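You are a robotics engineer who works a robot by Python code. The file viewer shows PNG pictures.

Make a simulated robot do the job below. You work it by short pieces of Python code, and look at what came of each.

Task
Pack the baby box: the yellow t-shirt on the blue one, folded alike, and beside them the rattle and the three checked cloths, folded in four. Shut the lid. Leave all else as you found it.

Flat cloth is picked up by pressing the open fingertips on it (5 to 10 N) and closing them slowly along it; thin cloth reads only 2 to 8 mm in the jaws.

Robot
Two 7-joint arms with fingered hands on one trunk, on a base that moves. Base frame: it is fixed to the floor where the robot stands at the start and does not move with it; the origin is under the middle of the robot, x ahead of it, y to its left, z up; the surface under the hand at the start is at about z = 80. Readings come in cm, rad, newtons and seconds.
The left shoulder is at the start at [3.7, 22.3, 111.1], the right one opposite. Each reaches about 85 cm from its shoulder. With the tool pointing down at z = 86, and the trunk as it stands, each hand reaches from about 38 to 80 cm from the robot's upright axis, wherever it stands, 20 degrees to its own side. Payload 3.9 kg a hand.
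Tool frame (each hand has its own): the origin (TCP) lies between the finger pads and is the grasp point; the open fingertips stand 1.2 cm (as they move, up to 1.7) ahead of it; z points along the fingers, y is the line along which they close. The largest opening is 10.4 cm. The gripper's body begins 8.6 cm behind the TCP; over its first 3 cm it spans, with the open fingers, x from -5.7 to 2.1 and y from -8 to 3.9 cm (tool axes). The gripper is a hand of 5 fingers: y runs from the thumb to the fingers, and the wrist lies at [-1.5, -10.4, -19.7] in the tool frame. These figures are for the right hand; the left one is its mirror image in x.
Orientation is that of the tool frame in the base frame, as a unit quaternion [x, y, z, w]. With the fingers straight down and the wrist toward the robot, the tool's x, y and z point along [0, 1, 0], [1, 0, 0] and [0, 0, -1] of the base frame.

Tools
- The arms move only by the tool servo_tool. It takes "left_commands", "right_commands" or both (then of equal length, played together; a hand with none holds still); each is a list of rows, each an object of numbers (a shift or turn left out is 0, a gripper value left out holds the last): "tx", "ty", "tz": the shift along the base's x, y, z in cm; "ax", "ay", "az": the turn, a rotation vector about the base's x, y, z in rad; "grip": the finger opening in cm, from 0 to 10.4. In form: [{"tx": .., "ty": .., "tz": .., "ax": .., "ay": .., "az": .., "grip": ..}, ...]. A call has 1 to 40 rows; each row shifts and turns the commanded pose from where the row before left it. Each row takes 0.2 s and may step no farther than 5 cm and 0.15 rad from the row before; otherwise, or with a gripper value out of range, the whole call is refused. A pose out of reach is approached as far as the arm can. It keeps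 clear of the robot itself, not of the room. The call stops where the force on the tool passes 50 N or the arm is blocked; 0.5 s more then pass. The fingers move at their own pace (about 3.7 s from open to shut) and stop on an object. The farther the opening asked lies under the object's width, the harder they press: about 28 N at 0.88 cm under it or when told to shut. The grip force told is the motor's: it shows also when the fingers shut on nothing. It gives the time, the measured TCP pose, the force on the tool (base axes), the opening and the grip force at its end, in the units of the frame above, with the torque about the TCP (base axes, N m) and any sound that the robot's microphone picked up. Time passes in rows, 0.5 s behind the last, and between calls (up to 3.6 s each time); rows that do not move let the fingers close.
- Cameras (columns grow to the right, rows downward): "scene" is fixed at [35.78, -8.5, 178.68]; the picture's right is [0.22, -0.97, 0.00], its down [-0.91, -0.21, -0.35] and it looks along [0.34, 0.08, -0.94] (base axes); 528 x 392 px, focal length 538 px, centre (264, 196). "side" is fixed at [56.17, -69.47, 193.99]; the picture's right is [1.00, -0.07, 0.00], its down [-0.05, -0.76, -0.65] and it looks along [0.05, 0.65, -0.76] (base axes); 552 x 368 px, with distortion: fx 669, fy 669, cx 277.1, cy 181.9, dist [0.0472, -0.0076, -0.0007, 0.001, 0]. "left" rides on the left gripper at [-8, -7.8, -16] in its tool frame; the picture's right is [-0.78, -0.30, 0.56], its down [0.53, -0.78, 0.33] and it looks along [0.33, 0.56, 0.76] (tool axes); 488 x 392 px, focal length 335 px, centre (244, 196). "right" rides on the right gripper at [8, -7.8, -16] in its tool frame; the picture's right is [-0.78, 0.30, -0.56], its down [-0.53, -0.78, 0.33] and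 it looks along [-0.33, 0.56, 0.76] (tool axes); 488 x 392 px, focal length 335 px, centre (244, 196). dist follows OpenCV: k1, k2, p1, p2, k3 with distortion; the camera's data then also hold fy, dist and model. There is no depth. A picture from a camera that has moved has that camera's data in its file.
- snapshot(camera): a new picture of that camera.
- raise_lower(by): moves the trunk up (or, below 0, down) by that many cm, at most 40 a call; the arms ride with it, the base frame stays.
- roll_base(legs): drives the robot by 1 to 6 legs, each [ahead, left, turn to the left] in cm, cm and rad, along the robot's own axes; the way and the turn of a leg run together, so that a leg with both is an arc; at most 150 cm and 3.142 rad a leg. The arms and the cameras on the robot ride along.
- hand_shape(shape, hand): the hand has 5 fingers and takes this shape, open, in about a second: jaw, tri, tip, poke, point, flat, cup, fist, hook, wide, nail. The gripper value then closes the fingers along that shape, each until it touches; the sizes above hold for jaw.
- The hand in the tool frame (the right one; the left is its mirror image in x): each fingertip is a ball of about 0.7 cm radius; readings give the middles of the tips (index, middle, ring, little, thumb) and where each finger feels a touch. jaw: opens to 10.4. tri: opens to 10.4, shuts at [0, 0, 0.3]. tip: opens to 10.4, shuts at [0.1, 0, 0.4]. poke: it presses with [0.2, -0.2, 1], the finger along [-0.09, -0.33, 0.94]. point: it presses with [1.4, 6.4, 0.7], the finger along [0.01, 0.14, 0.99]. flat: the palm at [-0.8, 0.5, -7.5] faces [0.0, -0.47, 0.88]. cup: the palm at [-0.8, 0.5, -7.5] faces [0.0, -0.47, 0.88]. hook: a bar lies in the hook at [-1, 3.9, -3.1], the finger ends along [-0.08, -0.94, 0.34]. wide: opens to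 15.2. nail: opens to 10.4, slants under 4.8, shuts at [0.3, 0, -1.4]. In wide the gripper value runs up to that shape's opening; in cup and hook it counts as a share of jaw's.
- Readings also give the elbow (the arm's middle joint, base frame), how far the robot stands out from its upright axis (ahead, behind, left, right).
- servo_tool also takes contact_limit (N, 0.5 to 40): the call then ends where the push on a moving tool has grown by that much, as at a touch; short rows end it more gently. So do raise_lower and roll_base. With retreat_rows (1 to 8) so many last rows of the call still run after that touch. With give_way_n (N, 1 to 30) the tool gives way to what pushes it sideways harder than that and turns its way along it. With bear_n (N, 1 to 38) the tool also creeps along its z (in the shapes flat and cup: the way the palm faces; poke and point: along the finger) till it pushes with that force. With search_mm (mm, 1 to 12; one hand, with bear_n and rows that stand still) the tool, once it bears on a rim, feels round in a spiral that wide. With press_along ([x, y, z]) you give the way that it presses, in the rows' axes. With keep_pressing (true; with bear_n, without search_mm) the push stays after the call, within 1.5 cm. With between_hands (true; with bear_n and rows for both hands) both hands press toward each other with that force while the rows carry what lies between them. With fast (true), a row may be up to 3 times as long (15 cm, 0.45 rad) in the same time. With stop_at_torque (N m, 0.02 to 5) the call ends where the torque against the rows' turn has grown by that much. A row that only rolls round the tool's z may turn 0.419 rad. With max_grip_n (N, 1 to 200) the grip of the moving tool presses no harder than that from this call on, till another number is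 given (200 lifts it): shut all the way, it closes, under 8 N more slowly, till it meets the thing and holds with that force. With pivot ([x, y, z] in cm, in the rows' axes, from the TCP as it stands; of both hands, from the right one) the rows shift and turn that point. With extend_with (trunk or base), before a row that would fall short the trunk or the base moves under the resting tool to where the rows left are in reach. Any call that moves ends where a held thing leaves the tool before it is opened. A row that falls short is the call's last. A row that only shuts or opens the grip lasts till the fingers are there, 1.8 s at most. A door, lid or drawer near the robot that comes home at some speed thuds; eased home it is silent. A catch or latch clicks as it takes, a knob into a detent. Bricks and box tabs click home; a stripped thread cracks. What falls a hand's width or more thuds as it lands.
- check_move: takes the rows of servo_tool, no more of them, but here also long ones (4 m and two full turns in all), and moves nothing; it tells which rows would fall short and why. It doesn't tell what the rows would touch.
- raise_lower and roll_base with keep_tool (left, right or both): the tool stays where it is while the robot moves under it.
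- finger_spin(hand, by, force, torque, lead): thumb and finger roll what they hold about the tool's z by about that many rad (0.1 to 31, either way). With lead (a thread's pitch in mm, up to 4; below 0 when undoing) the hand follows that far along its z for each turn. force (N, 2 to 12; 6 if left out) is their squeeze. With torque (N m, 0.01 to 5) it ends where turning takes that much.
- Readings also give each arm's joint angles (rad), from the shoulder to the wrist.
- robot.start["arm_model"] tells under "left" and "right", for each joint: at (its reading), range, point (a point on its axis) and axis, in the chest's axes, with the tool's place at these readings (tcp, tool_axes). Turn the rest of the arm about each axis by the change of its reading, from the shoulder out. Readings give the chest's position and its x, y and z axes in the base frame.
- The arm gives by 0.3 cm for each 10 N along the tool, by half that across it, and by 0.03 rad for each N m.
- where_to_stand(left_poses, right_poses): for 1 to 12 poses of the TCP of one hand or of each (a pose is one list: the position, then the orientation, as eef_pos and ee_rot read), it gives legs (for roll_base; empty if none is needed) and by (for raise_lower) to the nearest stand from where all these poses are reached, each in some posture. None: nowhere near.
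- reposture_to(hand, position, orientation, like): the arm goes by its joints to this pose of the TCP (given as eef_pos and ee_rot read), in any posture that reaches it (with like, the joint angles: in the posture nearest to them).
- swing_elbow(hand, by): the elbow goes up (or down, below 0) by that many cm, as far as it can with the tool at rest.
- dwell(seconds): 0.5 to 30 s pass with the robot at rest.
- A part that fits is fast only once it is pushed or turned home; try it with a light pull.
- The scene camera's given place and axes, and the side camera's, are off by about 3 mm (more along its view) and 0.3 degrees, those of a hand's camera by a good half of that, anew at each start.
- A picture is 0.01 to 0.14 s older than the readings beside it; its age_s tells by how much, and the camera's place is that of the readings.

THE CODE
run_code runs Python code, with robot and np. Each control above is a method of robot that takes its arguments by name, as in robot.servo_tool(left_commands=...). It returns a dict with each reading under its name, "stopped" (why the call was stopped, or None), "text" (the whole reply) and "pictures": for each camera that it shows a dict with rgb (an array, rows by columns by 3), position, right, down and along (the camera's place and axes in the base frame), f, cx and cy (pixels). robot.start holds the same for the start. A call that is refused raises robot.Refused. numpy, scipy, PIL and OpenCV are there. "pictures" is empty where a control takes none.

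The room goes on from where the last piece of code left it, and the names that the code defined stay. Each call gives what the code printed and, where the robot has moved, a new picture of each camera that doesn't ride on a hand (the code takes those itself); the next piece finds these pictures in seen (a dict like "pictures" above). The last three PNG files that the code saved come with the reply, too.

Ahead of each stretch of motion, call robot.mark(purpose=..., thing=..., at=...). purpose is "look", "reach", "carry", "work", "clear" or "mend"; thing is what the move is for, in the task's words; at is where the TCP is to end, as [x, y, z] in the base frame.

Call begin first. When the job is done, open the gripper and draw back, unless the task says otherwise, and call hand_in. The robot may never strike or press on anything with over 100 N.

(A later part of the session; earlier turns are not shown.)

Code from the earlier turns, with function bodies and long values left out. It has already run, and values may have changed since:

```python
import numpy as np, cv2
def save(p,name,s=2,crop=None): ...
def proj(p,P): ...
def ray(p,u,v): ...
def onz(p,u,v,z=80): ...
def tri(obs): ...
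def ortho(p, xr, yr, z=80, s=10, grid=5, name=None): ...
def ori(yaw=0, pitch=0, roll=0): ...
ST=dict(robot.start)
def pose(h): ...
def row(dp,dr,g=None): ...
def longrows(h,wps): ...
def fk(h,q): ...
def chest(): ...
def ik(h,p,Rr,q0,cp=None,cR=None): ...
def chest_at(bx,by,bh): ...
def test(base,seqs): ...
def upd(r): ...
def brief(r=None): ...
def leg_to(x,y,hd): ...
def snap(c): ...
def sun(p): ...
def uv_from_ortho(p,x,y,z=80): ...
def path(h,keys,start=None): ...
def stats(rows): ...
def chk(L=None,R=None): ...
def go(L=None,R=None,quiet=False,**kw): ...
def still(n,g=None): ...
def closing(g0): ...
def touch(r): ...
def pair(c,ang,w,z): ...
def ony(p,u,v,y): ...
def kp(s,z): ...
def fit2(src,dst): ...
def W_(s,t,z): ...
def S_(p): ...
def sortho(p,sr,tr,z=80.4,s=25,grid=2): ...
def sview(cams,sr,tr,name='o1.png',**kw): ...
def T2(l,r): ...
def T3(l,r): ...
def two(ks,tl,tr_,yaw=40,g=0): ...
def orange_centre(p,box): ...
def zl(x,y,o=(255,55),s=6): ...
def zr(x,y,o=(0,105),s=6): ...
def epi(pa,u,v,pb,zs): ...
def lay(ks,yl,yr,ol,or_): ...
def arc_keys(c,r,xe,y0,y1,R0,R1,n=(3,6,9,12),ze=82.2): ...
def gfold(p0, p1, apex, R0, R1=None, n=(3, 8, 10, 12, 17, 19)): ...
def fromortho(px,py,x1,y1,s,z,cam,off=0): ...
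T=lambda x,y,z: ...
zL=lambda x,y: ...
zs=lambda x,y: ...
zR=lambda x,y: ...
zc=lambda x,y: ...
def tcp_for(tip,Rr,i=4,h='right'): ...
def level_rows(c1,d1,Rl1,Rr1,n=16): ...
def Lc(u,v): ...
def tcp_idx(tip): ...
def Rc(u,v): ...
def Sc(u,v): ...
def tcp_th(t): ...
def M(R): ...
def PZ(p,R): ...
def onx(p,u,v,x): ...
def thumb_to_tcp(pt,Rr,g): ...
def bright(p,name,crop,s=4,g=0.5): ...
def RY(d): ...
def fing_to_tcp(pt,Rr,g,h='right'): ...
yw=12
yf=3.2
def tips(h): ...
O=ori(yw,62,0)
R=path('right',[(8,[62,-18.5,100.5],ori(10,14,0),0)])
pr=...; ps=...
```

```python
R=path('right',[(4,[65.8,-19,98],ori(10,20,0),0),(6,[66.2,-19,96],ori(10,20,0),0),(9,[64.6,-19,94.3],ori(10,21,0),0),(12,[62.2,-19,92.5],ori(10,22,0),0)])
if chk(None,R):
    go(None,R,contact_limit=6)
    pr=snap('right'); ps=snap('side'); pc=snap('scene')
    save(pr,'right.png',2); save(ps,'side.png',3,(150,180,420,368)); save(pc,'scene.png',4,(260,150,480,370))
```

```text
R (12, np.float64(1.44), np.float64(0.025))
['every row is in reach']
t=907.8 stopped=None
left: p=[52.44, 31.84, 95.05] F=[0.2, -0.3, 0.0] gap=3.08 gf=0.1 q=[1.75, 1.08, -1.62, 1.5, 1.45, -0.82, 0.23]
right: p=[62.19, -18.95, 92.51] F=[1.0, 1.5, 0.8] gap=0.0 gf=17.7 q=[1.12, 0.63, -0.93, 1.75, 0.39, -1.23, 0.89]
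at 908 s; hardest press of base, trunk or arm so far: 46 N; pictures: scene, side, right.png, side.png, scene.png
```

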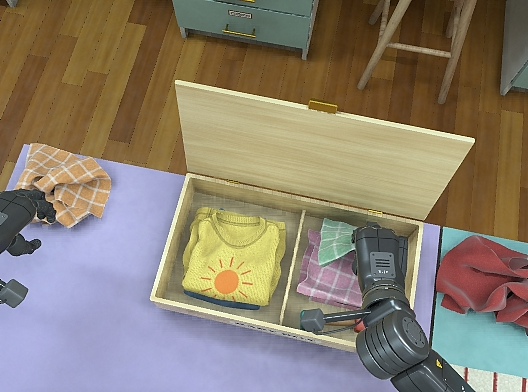

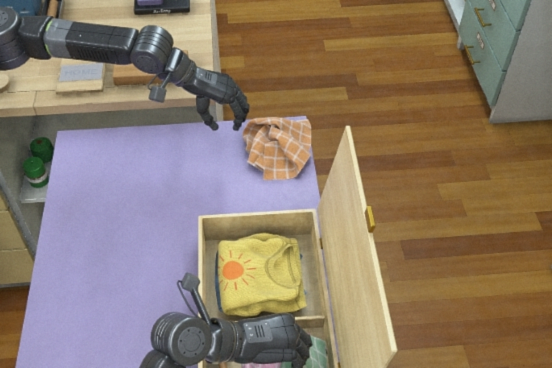

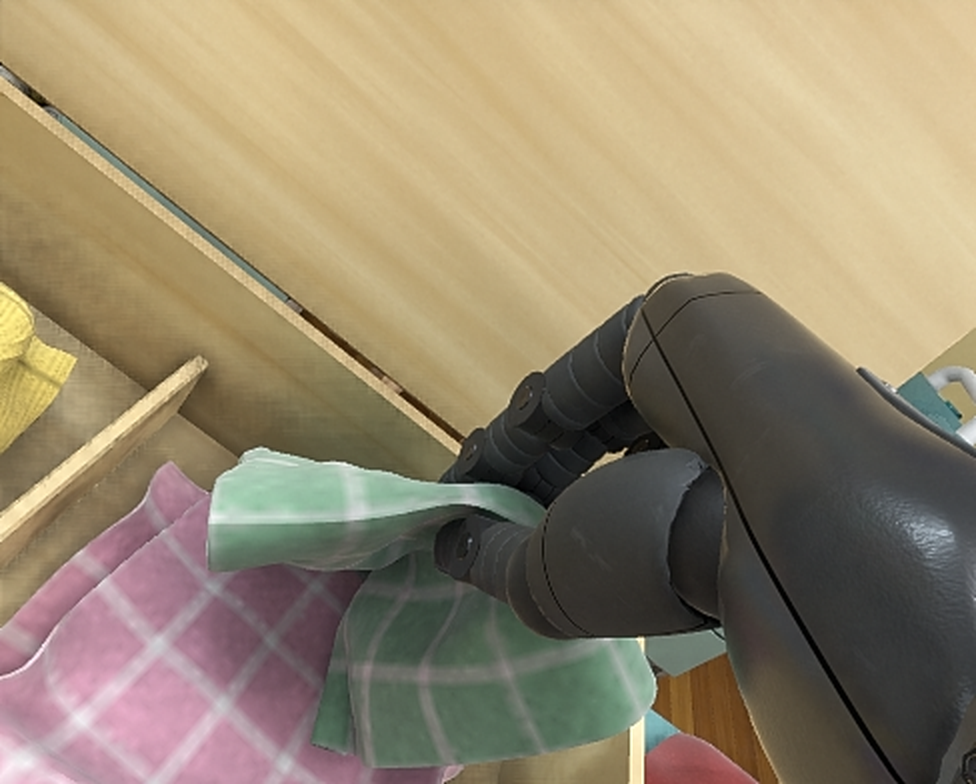

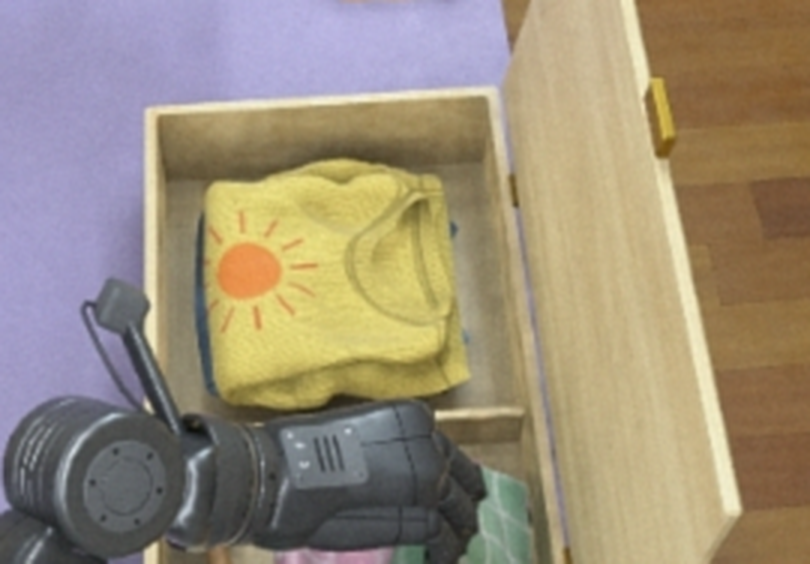

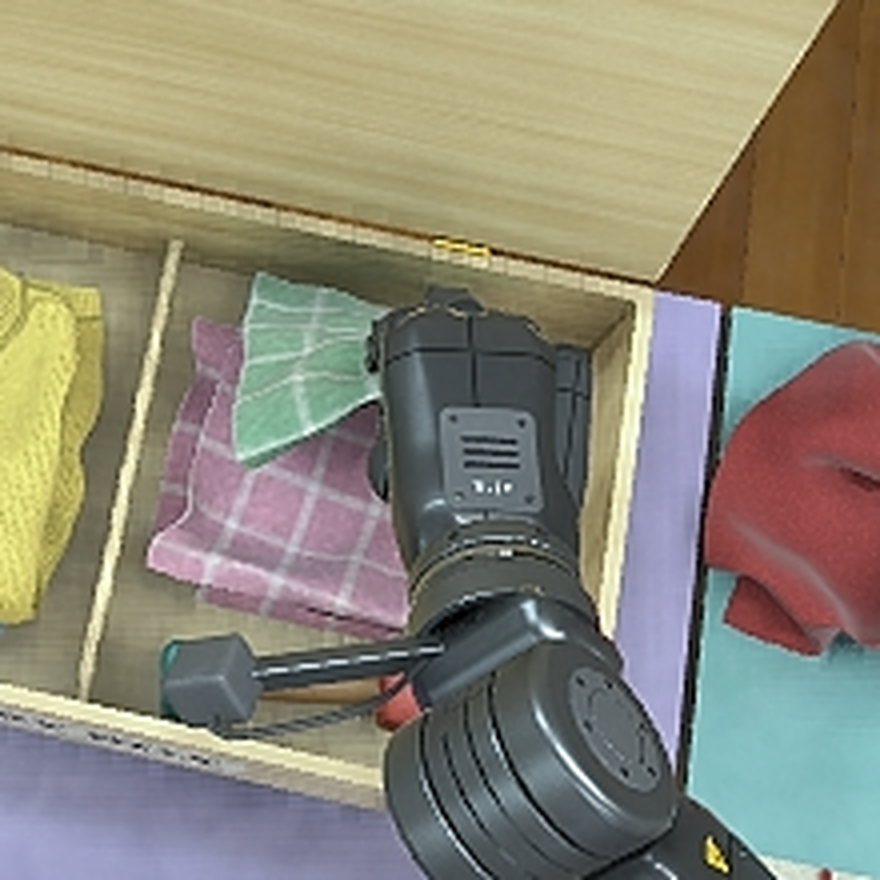

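```python
for u,v in ((313,745),(350,757),(345,615),(365,575),(655,690),(500,760)):
    print(u,v,[onz(pr,u/2,v/2,z).round(1) for z in (82.3,84,88)])
print(pr['position'])
bright(pr,'right.png',(90,210,350,392),4,0.75)
```

```text
313 745 [array([ 59.8, -20.8,  82.3]), array([ 58.9, -20.3,  84. ]), array([ 56.8, -18.9,  88. ])]
350 757 [array([ 60.2, -22.2,  82.3]), array([ 59.3, -21.6,  84. ]), array([ 57., -20.,  88.])]
345 615 [array([ 64.8, -19.8,  82.3]), array([ 63.5, -19.3,  84. ]), array([ 60.4, -18.2,  88. ])]
365 575 [array([ 67. , -19.8,  82.3]), array([ 65.5, -19.3,  84. ]), array([ 62.1, -18.2,  88. ])]
655 690 [array([ 72.4, -37.5,  82.3]), array([ 70.5, -35.6,  84. ]), array([ 66.1, -31.3,  88. ])]
500 760 [array([ 63.5, -28.4,  82.3]), array([ 62.3, -27.3,  84. ]), array([ 59.5, -24.6,  88. ])]
[ 47.8  -13.34 104.62]
at 908 s; hardest press of base, trunk or arm so far: 46 N; pictures: right.png
```

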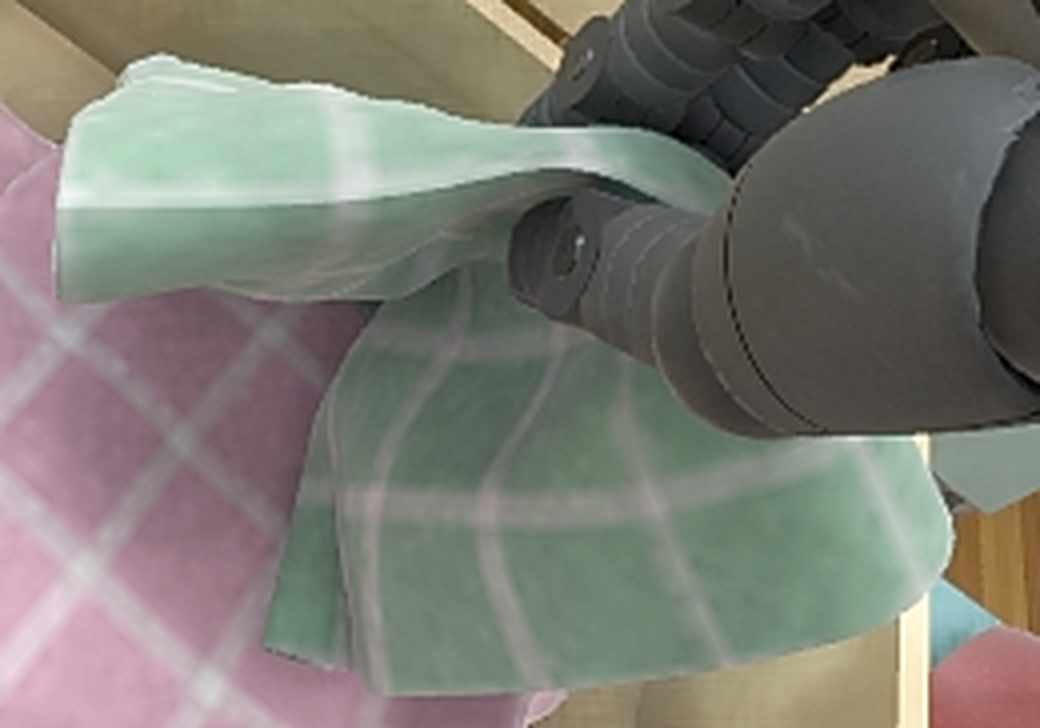

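```python
robot.mark(purpose='mend',thing='green checked cloth',at=[60.6,-22,101])
R=path('right',[(4,[62,-19,99.5],ori(12,14,0),0),(7,[61.3,-19,103.3],ori(25,6,0),0),(17,[60.6,-20,103],ori(92,0,0),0),(19,[60.6,-20.5,101],ori(98,0,0),0)])
R2=path('right',[(4,[62,-19,99.5],ori(12,14,0),0),(7,[61.3,-19,103.3],ori(25,6,0),0),(17,[60.6,-20,103],ori(92,0,0),0),(19,[60.6,-20.5,101],ori(98,0,0),0),(22,[60.6,-24,96.5],ori(98,0,0),0),(26,[60.6,-19,92],ori(98,-10,0),0),(31,[60.6,-13,85.2],ori(98,-20,0),0),(35,[60.6,-9,86],ori(98,-8,0),0)])
if chk(None,R2):
    go(None,R)
    pr=snap('right'); ps=snap('side'); pc=snap('scene')
    save(pr,'right.png',2); save(ps,'side.png',3,(150,180,420,368)); save(pc,'scene.png',4,(260,150,480,370))
```

```text
R (35, np.float64(2.27), np.float64(0.117))
['every row is in reach']
t=912.4 stopped=None
left: p=[52.44, 31.84, 95.05] F=[0.1, -0.3, 0.0] gap=3.08 gf=0.1 q=[1.75, 1.08, -1.62, 1.5, 1.45, -0.82, 0.23]
right: p=[60.63, -20.46, 100.96] F=[1.1, 1.8, 0.6] gap=0.0 gf=18.0 q=[1.6, 0.33, -0.78, 0.67, 1.54, -1.78, -1.19]
at 913 s; hardest press of base, trunk or arm so far: 46 N; pictures: scene, side, right.png, side.png, scene.png
```

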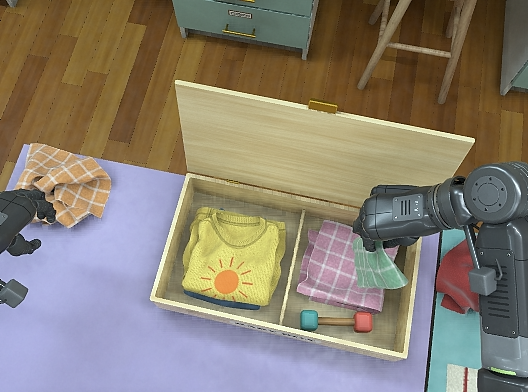

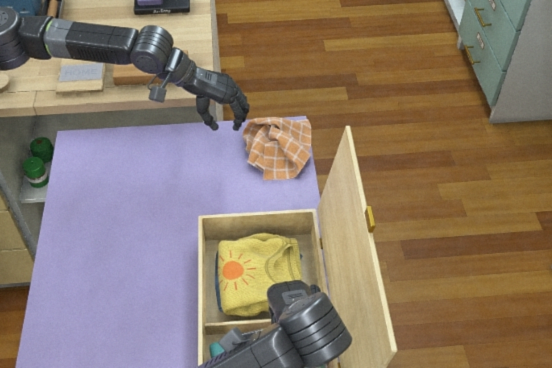

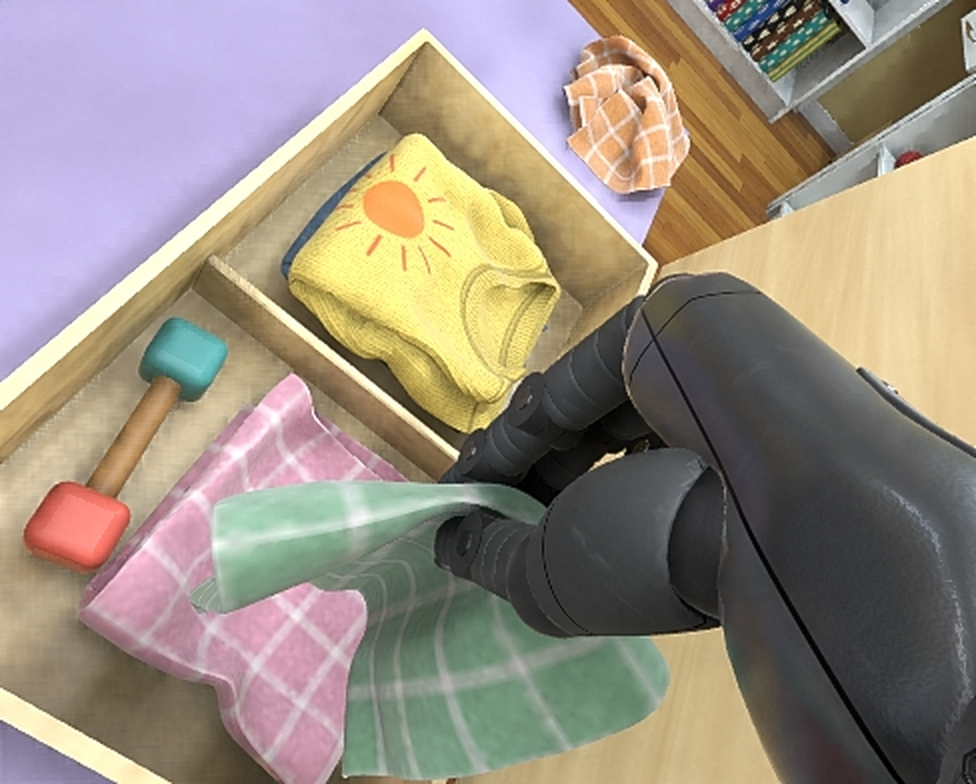

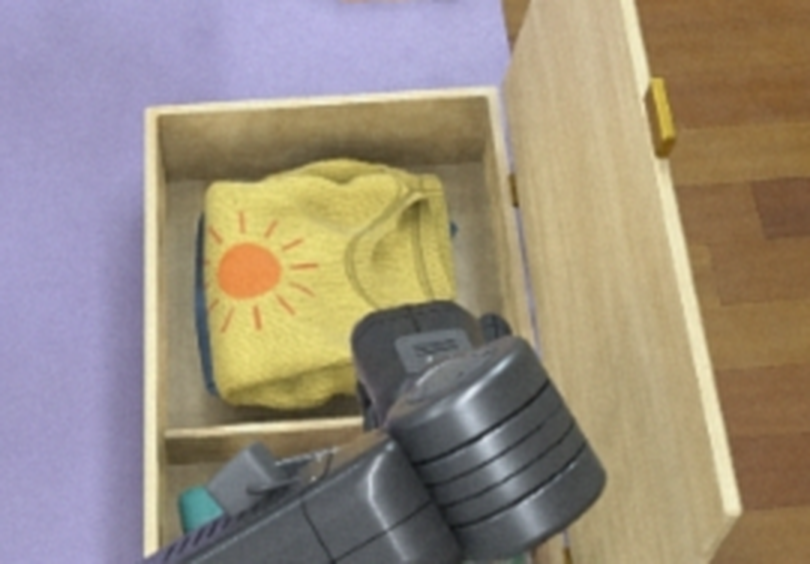

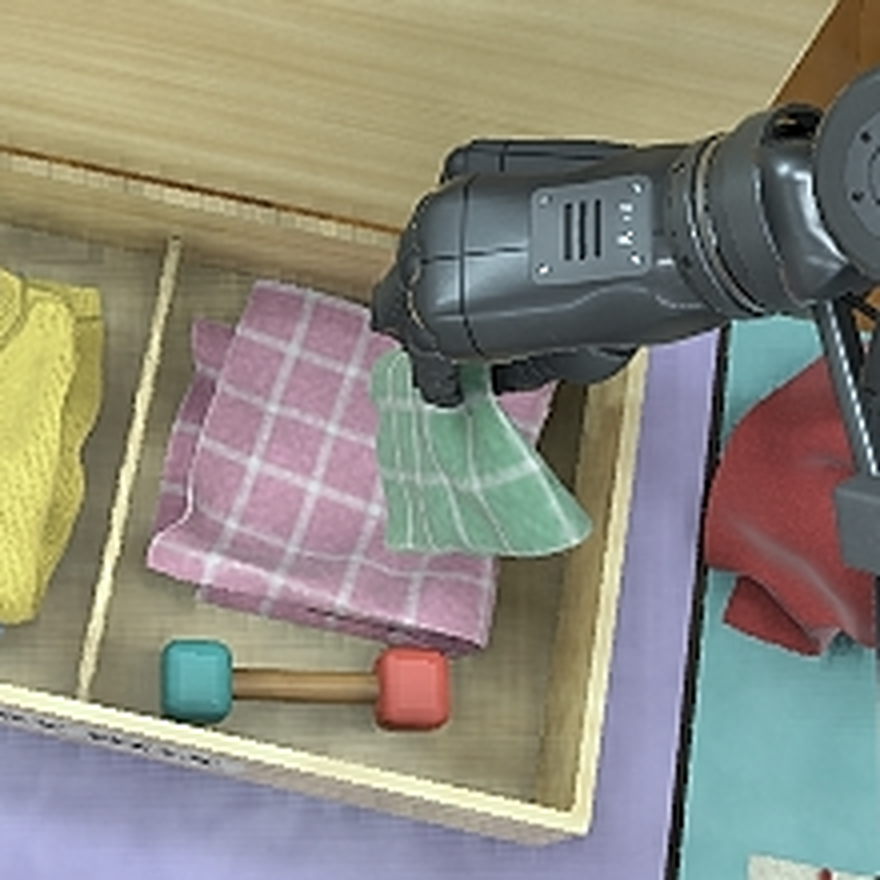

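```python
p,_=pose('right')
def atdist(pic,u,v,p0,d):
    dd=np.array(pic['along'])+np.array(pic['right'])*(u-pic['cx'])/pic['f']+np.array(pic['down'])*(v-pic['cy'])/pic['f']; dd/=np.linalg.norm(dd)
    o=np.array(pic['position']); b=dd@(o-p0); c=(o-p0)@(o-p0)-d*d
    return (o+dd*(-b+np.sqrt(max(b*b-c,0)))).round(1)
print('open corner',atdist(pr,343/2,778/2,p,14.3),'mid',atdist(pr,362/2,597/2,p,12.5),'tube corner',atdist(pr,192/2,603/2,p,14))
print(tri([(pr,222/2,612/2),(pc,260+590/4,150+525/4)]),tri([(pr,192/2,603/2),(pc,260+388/4,150+550/4)]))
o=ortho(pc,(44,72),(-32,-4),82.3,28,2,'o1.png')
```

```text
open corner [ 65.7 -26.5  89. ] mid [ 62.8 -20.2  88.7] tube corner [ 57.1 -24.   87.9]
(array([ 56.4 , -25.81,  98.76]), [array([-4.2, -1.3]), array([-0.1, -1.4])]) (array([ 58.72, -21.67,  75.17]), [array([1.1, 0.2]), array([0.1, 0.7])])
at 913 s; hardest press of base, trunk or arm so far: 46 N; pictures: o1.png
```

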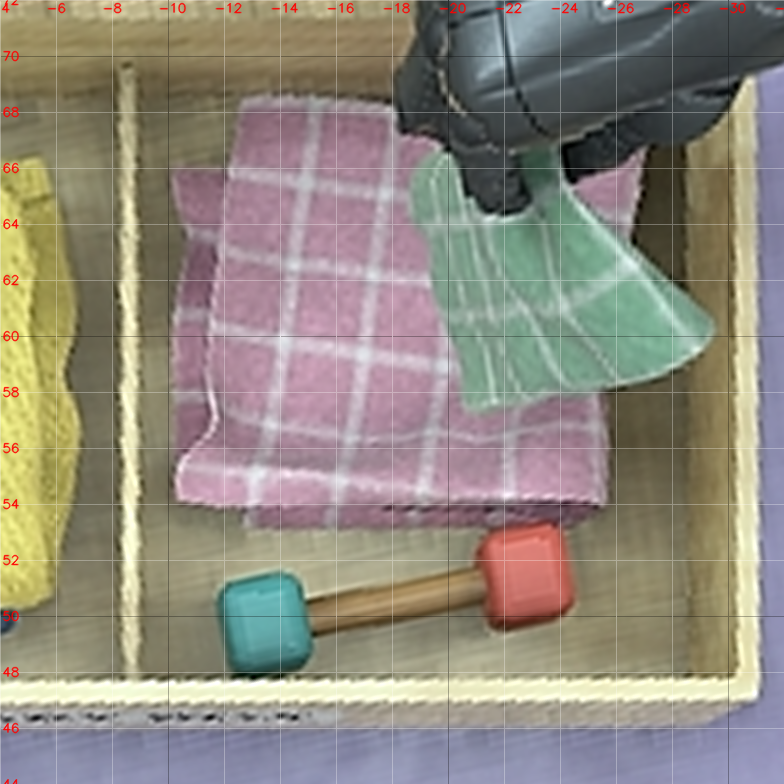

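```python
robot.mark(purpose='carry',thing='green checked cloth',at=[60.4,-12.6,85])
R=path('right',[(4,[60.3,-22,96.6],ori(98,2,0),0),(7,[60.3,-24.9,95.6],ori(98,4,0),0),(9,[60.3,-24.6,94.2],ori(98,0,0),0),(13,[60.3,-20.8,91.3],ori(98,-10,0),0)])
if chk(None,R):
    go(None,R)
    pr=snap('right'); ps=snap('side'); pc=snap('scene')
    save(pr,'right.png',2); save(pc,'scene.png',4,(260,150,480,370))
```

```text
R (13, np.float64(1.57), np.float64(0.044))
['every row is in reach']
t=916.5 stopped=None
left: p=[52.45, 31.82, 95.06] F=[0.1, -0.4, 0.2] gap=3.08 gf=0.0 q=[1.75, 1.08, -1.62, 1.5, 1.45, -0.82, 0.23]
right: p=[60.33, -20.85, 91.29] F=[0.8, 1.1, 0.3] gap=0.0 gf=17.8 q=[1.45, 0.36, -0.88, 0.82, 1.44, -1.68, -1.18]
at 917 s; hardest press of base, trunk or arm so far: 46 N; pictures: scene, side, right.png, scene.png
```

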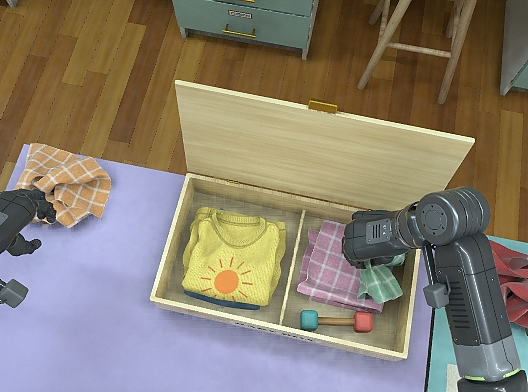

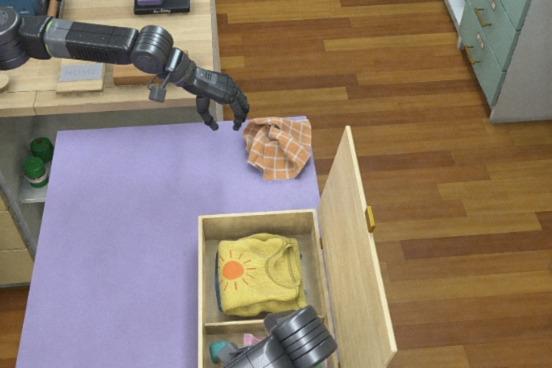

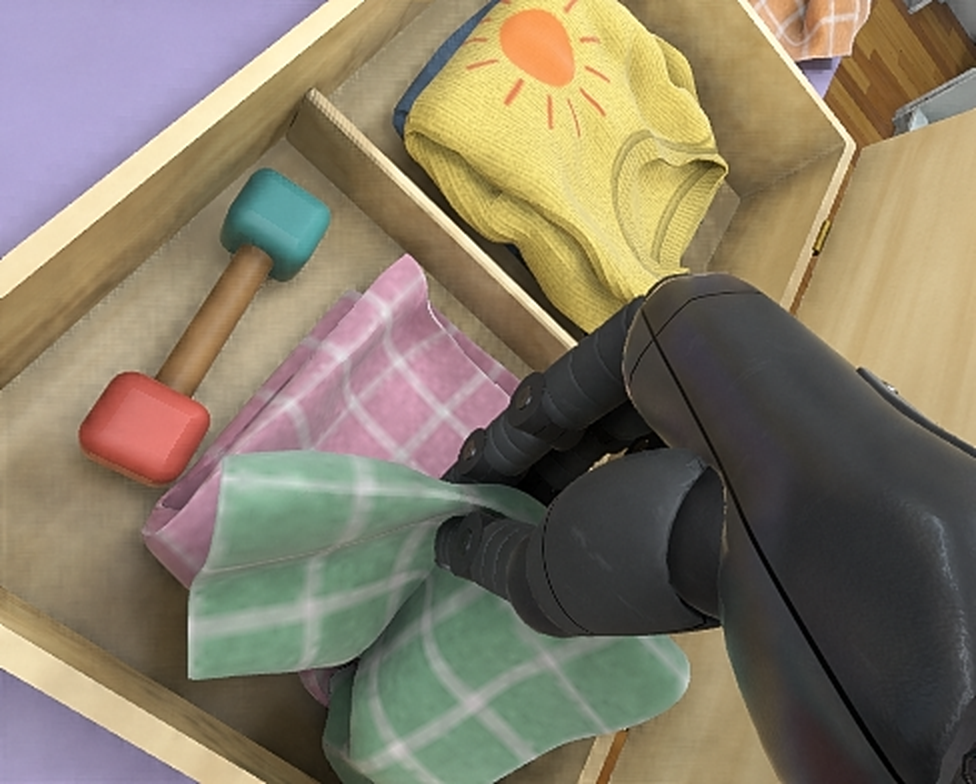

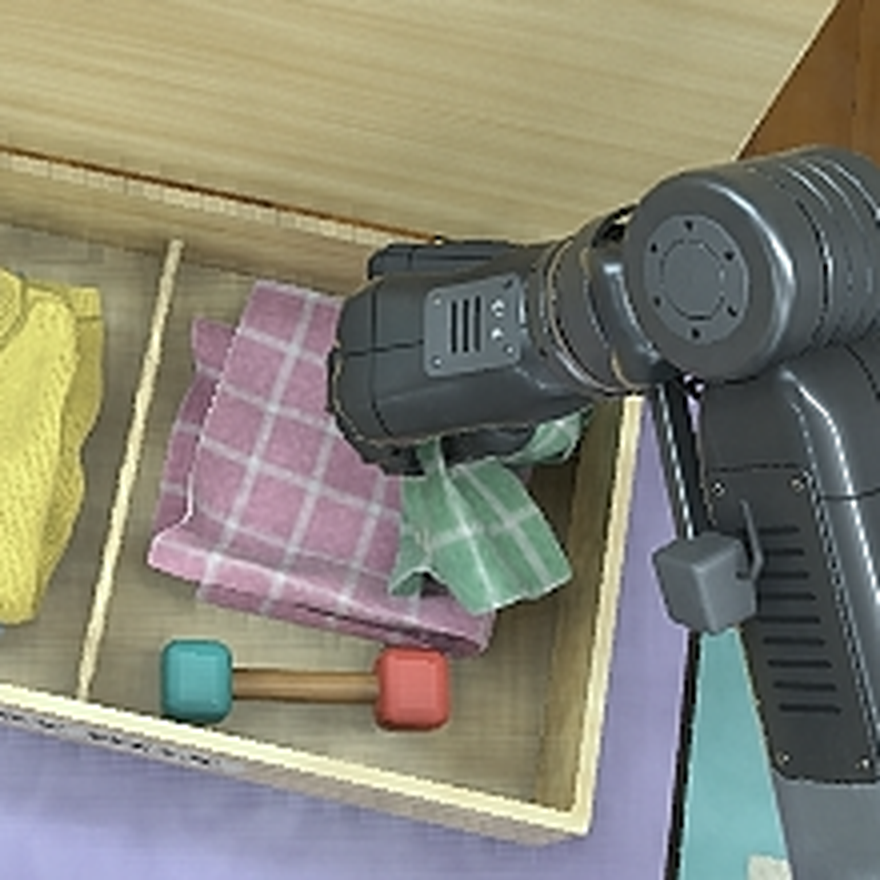

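```python
robot.mark(purpose='mend',thing='green checked cloth',at=[60.3,-24.6,98])
R=path('right',[(3,[60.3,-22.5,95.5],ori(98,-8,0),0),(7,[60.3,-24.4,98.2],ori(98,-6,0),0)])
if chk(None,R):
    go(None,R)
    pr=snap('right'); ps=snap('side'); pc=snap('scene')
    save(pr,'right.png',2); save(pc,'scene.png',4,(260,150,480,370))
```

```text
R (7, np.float64(1.74), np.float64(0.01))
['every row is in reach']
t=918.4 stopped=None
left: p=[52.44, 31.81, 95.06] F=[0.0, -0.5, 0.3] gap=3.08 gf=0.0 q=[1.75, 1.08, -1.62, 1.5, 1.45, -0.82, 0.23]
right: p=[60.3, -24.43, 98.23] F=[1.2, 2.0, 0.0] gap=0.0 gf=18.3 q=[1.55, 0.41, -0.81, 0.77, 1.49, -1.8, -1.2]
at 919 s; hardest press of base, trunk or arm so far: 46 N; pictures: scene, side, right.png, scene.png
```

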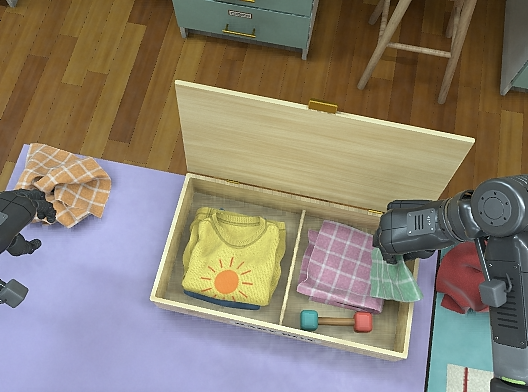

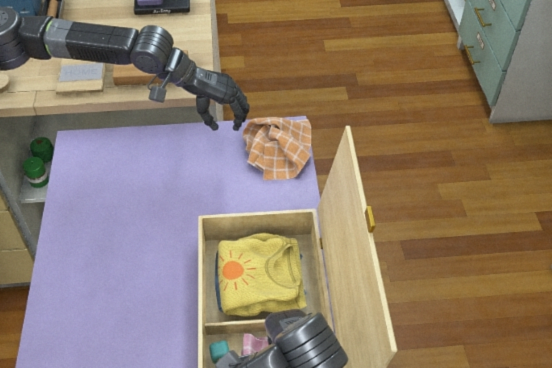

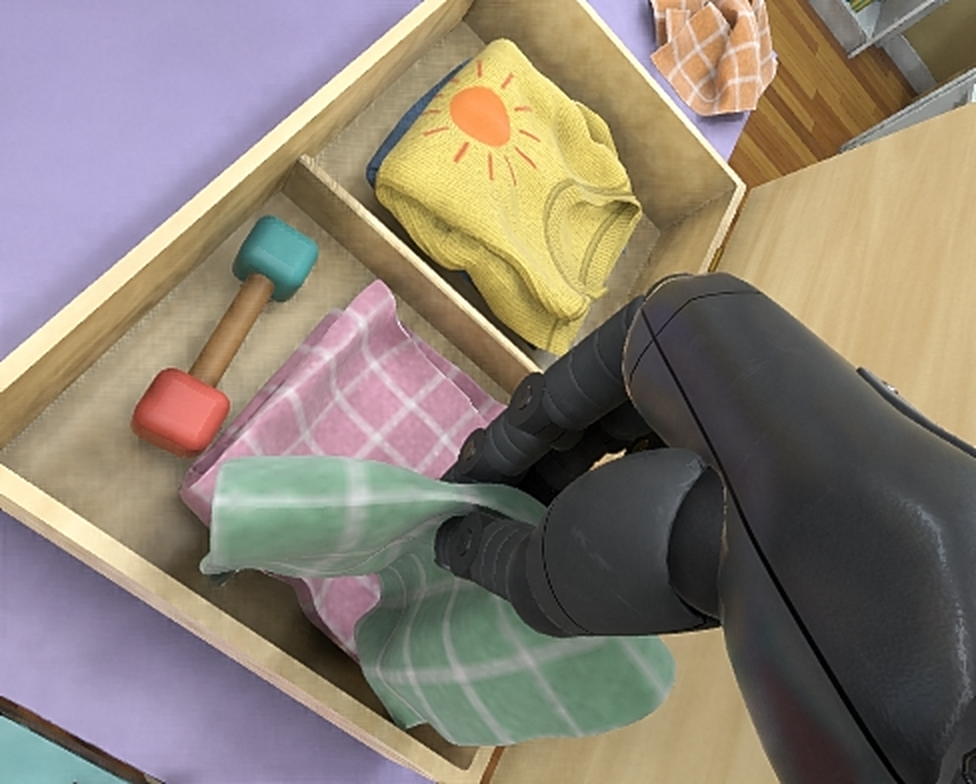

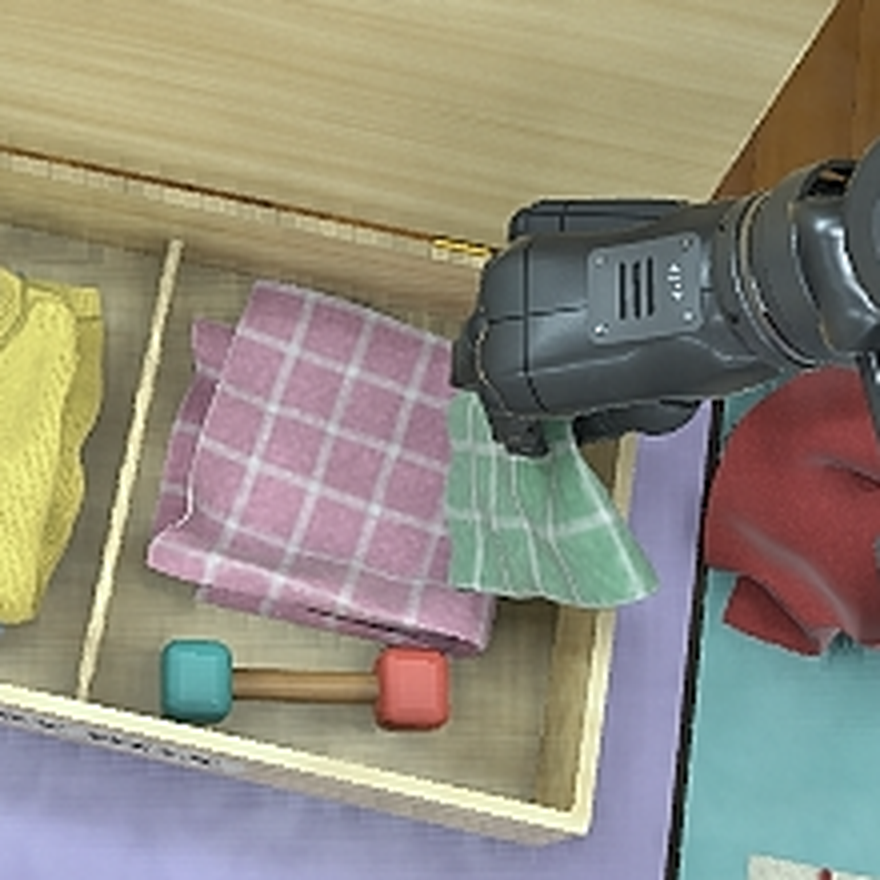

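```python
robot.mark(purpose='carry',thing='green checked cloth',at=[60.3,-12.6,85.3])
R=path('right',[(2,[60.3,-25.3,97.4],ori(98,-8,0),0),(4,[60.3,-25.3,96.1],ori(98,-10,0),0),(6,[60.3,-23.2,95.2],ori(98,-13,0),0),(9,[60.3,-20.2,93.8],ori(98,-17,0),0),(12,[60.3,-17.4,91.4],ori(98,-20,0),0)])
if chk(None,R):
    go(None,R)
    pr=snap('right'); ps=snap('side'); pc=snap('scene')
    save(pr,'right.png',2); save(pc,'scene.png',4,(260,150,480,370))
```

```text
R (12, np.float64(1.38), np.float64(0.026))
['every row is in reach']
t=922.1 stopped=None
left: p=[52.44, 31.84, 95.06] F=[0.0, -0.4, 0.2] gap=3.08 gf=0.1 q=[1.75, 1.08, -1.62, 1.51, 1.44, -0.82, 0.23]
right: p=[60.3, -17.34, 91.32] F=[1.1, 1.6, 0.9] gap=0.0 gf=18.0 q=[1.51, 0.24, -1.0, 0.76, 1.33, -1.68, -1.1]
at 922 s; hardest press of base, trunk or arm so far: 46 N; pictures: scene, side, right.png, scene.png
```

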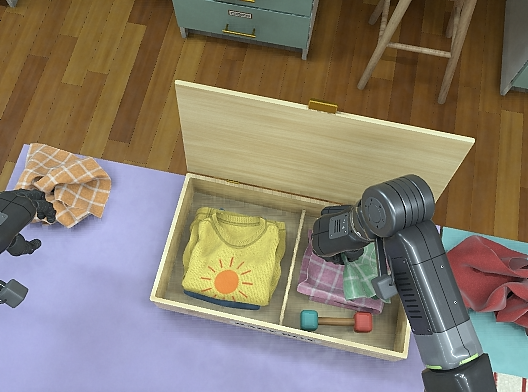

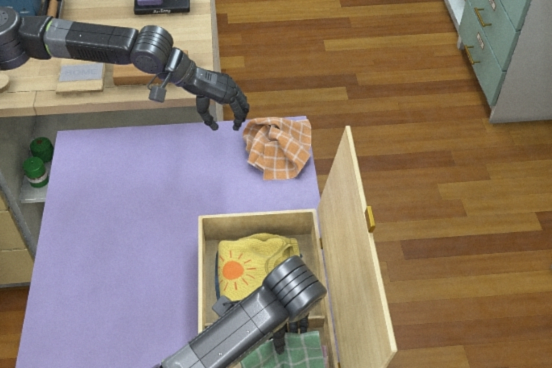

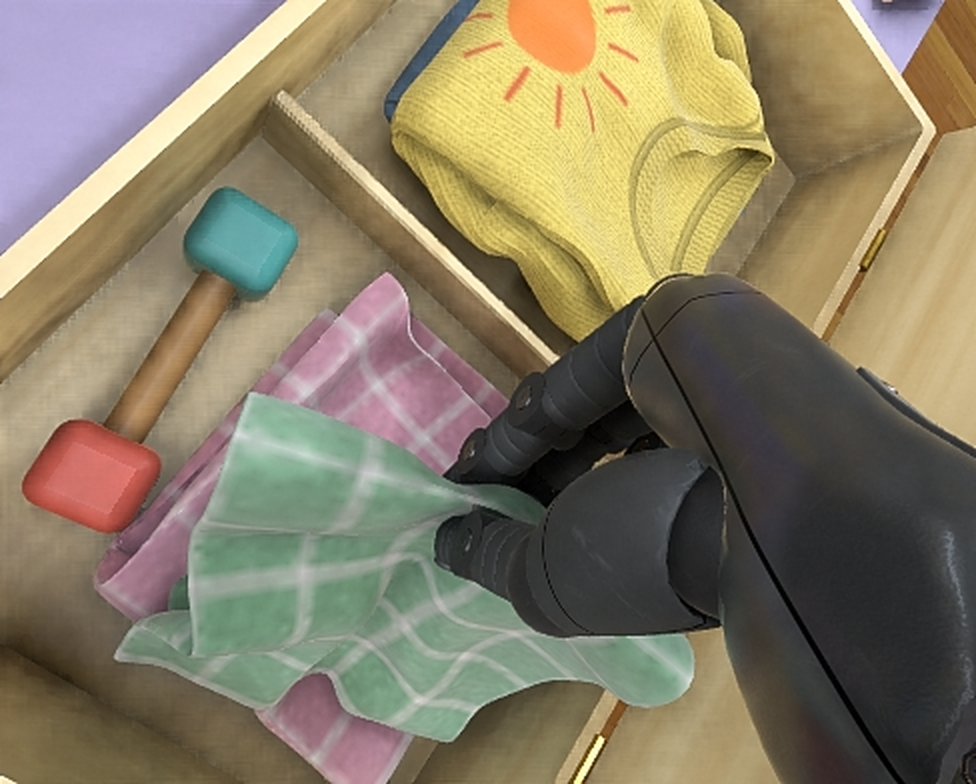

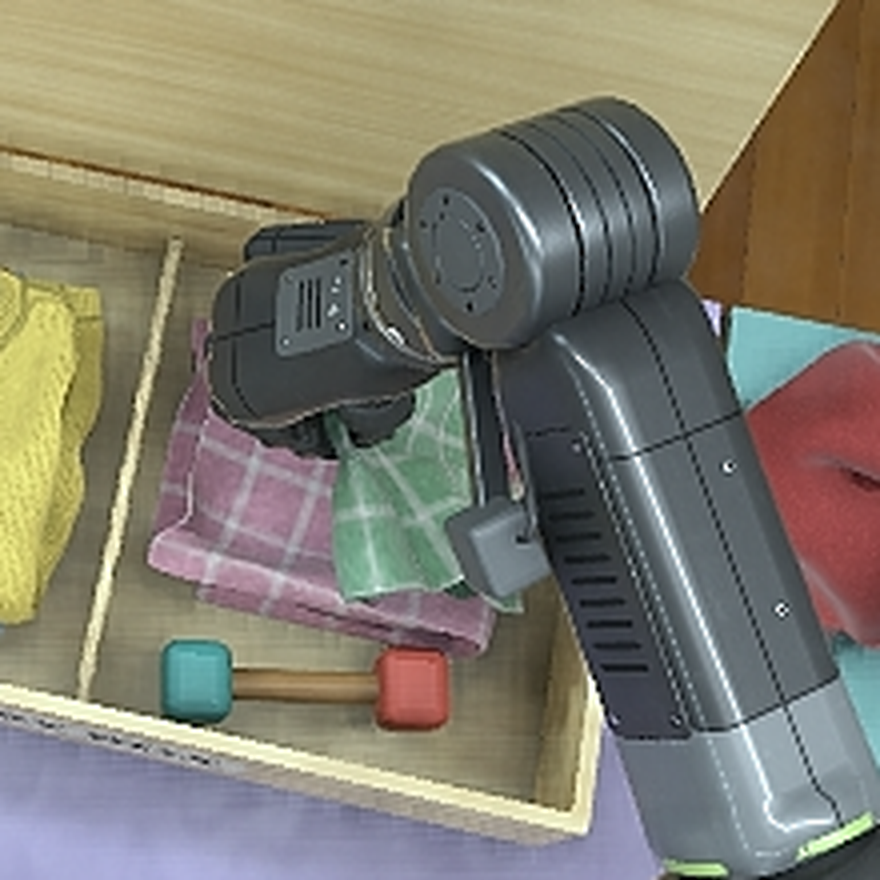

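```python
R=path('right',[(3,[60.2,-14.6,88.2],ori(98,-21,0),0),(6,[60.1,-12.7,85.4],ori(98,-22,0),0)])
if chk(None,R):
    go(None,R,contact_limit=6)
    pr=snap('right'); ps=snap('side'); pc=snap('scene')
    save(pr,'right.png',2); save(pc,'scene.png',4,(260,150,480,370))
    o=ortho(pr,(44,72),(-32,-4),83,28,2,'o1.png')
```

```text
R (6, np.float64(1.48), np.float64(0.006))
['every row is in reach']
t=926.1 stopped=None
left: p=[52.44, 31.84, 95.05] F=[-0.1, -0.5, 0.1] gap=3.08 gf=0.3 q=[1.75, 1.08, -1.62, 1.51, 1.44, -0.82, 0.23]
right: p=[60.1, -12.68, 85.44] F=[1.0, 1.5, 0.5] gap=0.0 gf=17.8 q=[1.46, 0.1, -1.03, 0.63, 1.27, -1.57, -1.11]
at 926 s; hardest press of base, trunk or arm so far: 46 N; pictures: scene, side, right.png, scene.png, o1.png
```

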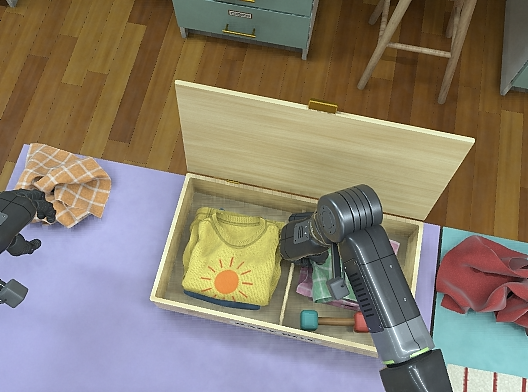

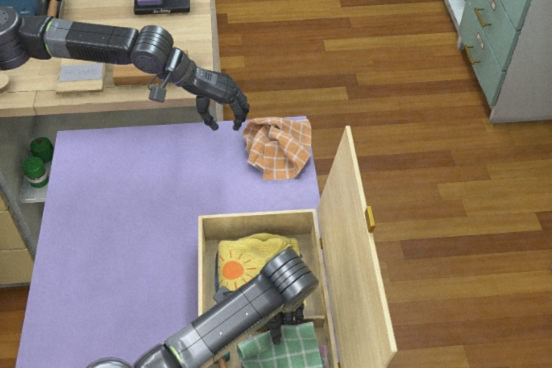

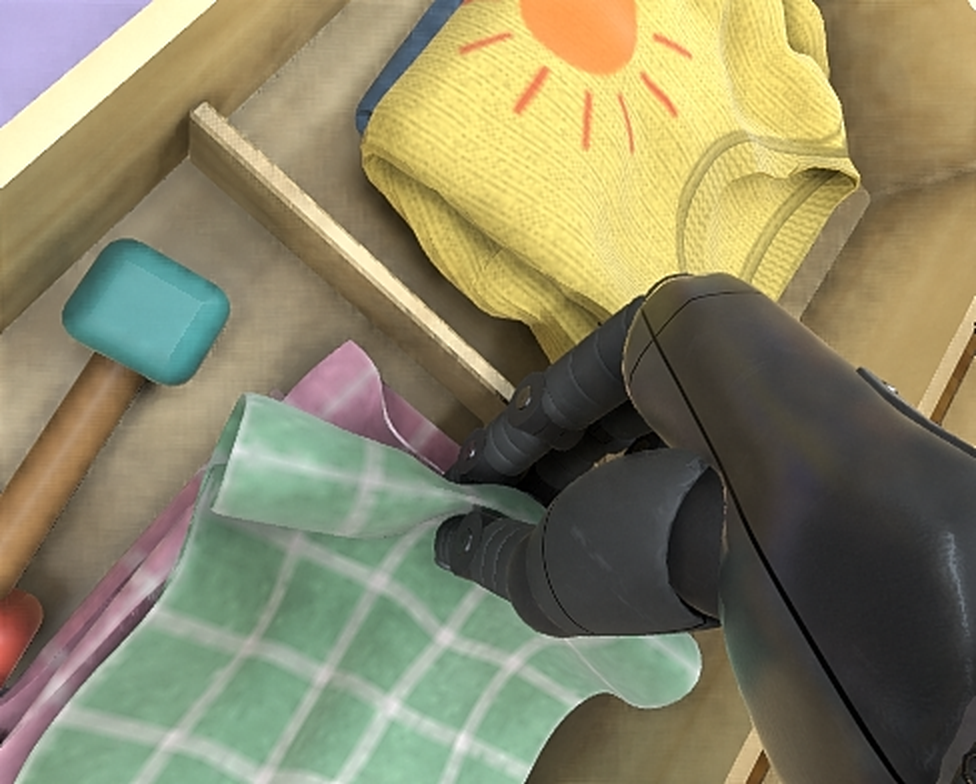

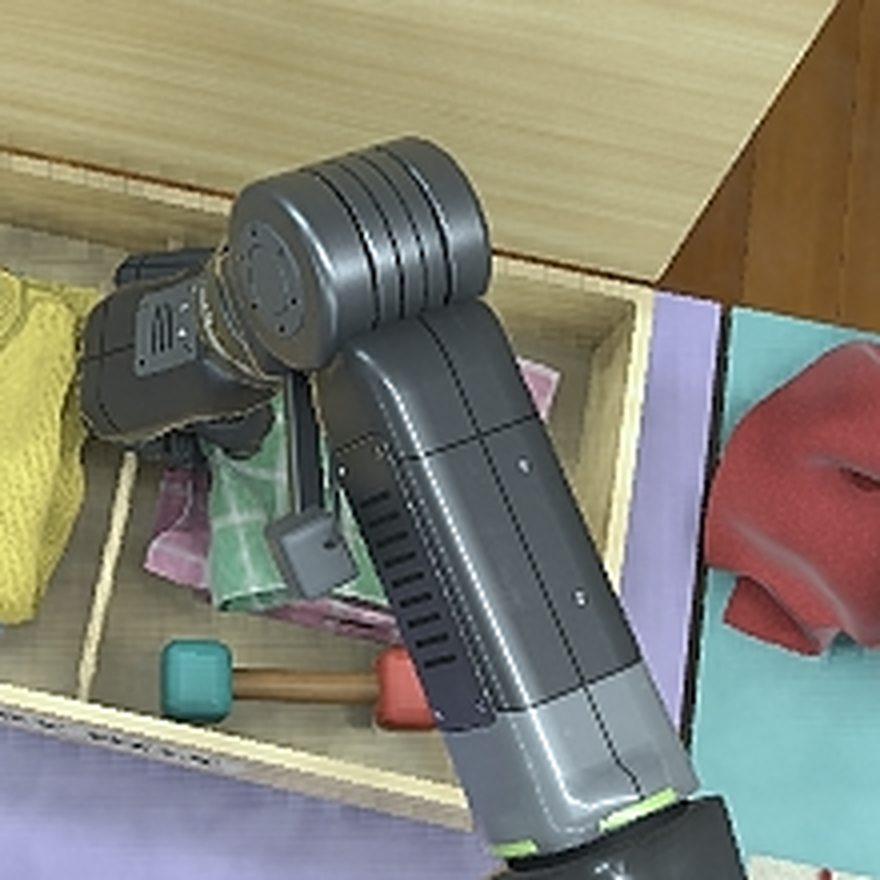

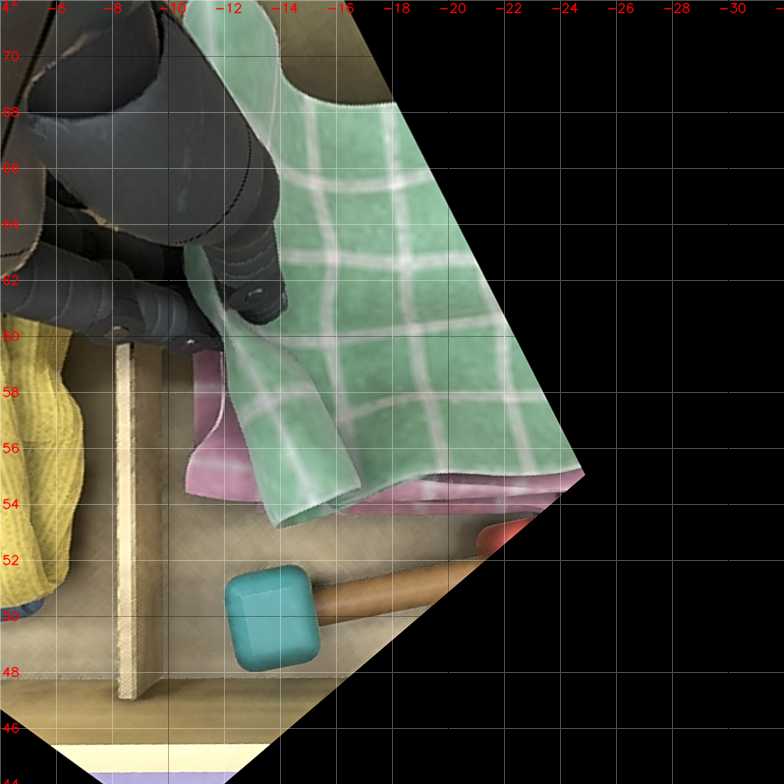

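```python
robot.mark(purpose='clear',thing='green checked cloth',at=[57,-10,93])
R=path('right',[(4,[60.1,-11.4,85.8],ori(97,-10,0),2.2),(8,[60.1,-8.6,86.3],ori(95,8,0),2.2),(10,[60,-8,88.3],ori(92,10,0),2.4),(14,[56,-11,95],ori(75,8,0),2.6)])
if chk(None,R):
    go(None,R)
    pr=snap('right'); ps=snap('side'); pc=snap('scene')
    save(pr,'right.png',2); save(pc,'scene.png',4,(260,150,480,370))
    o=ortho(pr,(44,72),(-32,-4),83,28,2,'o1.png')
```

```text
R (14, np.float64(2.84), np.float64(0.079))
['every row is in reach']
t=929.8 stopped=None
left: p=[52.47, 31.88, 95.0] F=[-0.1, -0.3, 0.3] gap=3.08 gf=0.0 q=[1.75, 1.08, -1.62, 1.5, 1.45, -0.82, 0.23]
right: p=[55.92, -11.08, 94.99] F=[1.1, 1.7, 1.0] gap=2.62 gf=0.0 q=[1.25, 0.45, -0.76, 1.37, 1.4, -1.36, -0.48]
at 930 s; hardest press of base, trunk or arm so far: 46 N; pictures: scene, side, right.png, scene.png, o1.png
```

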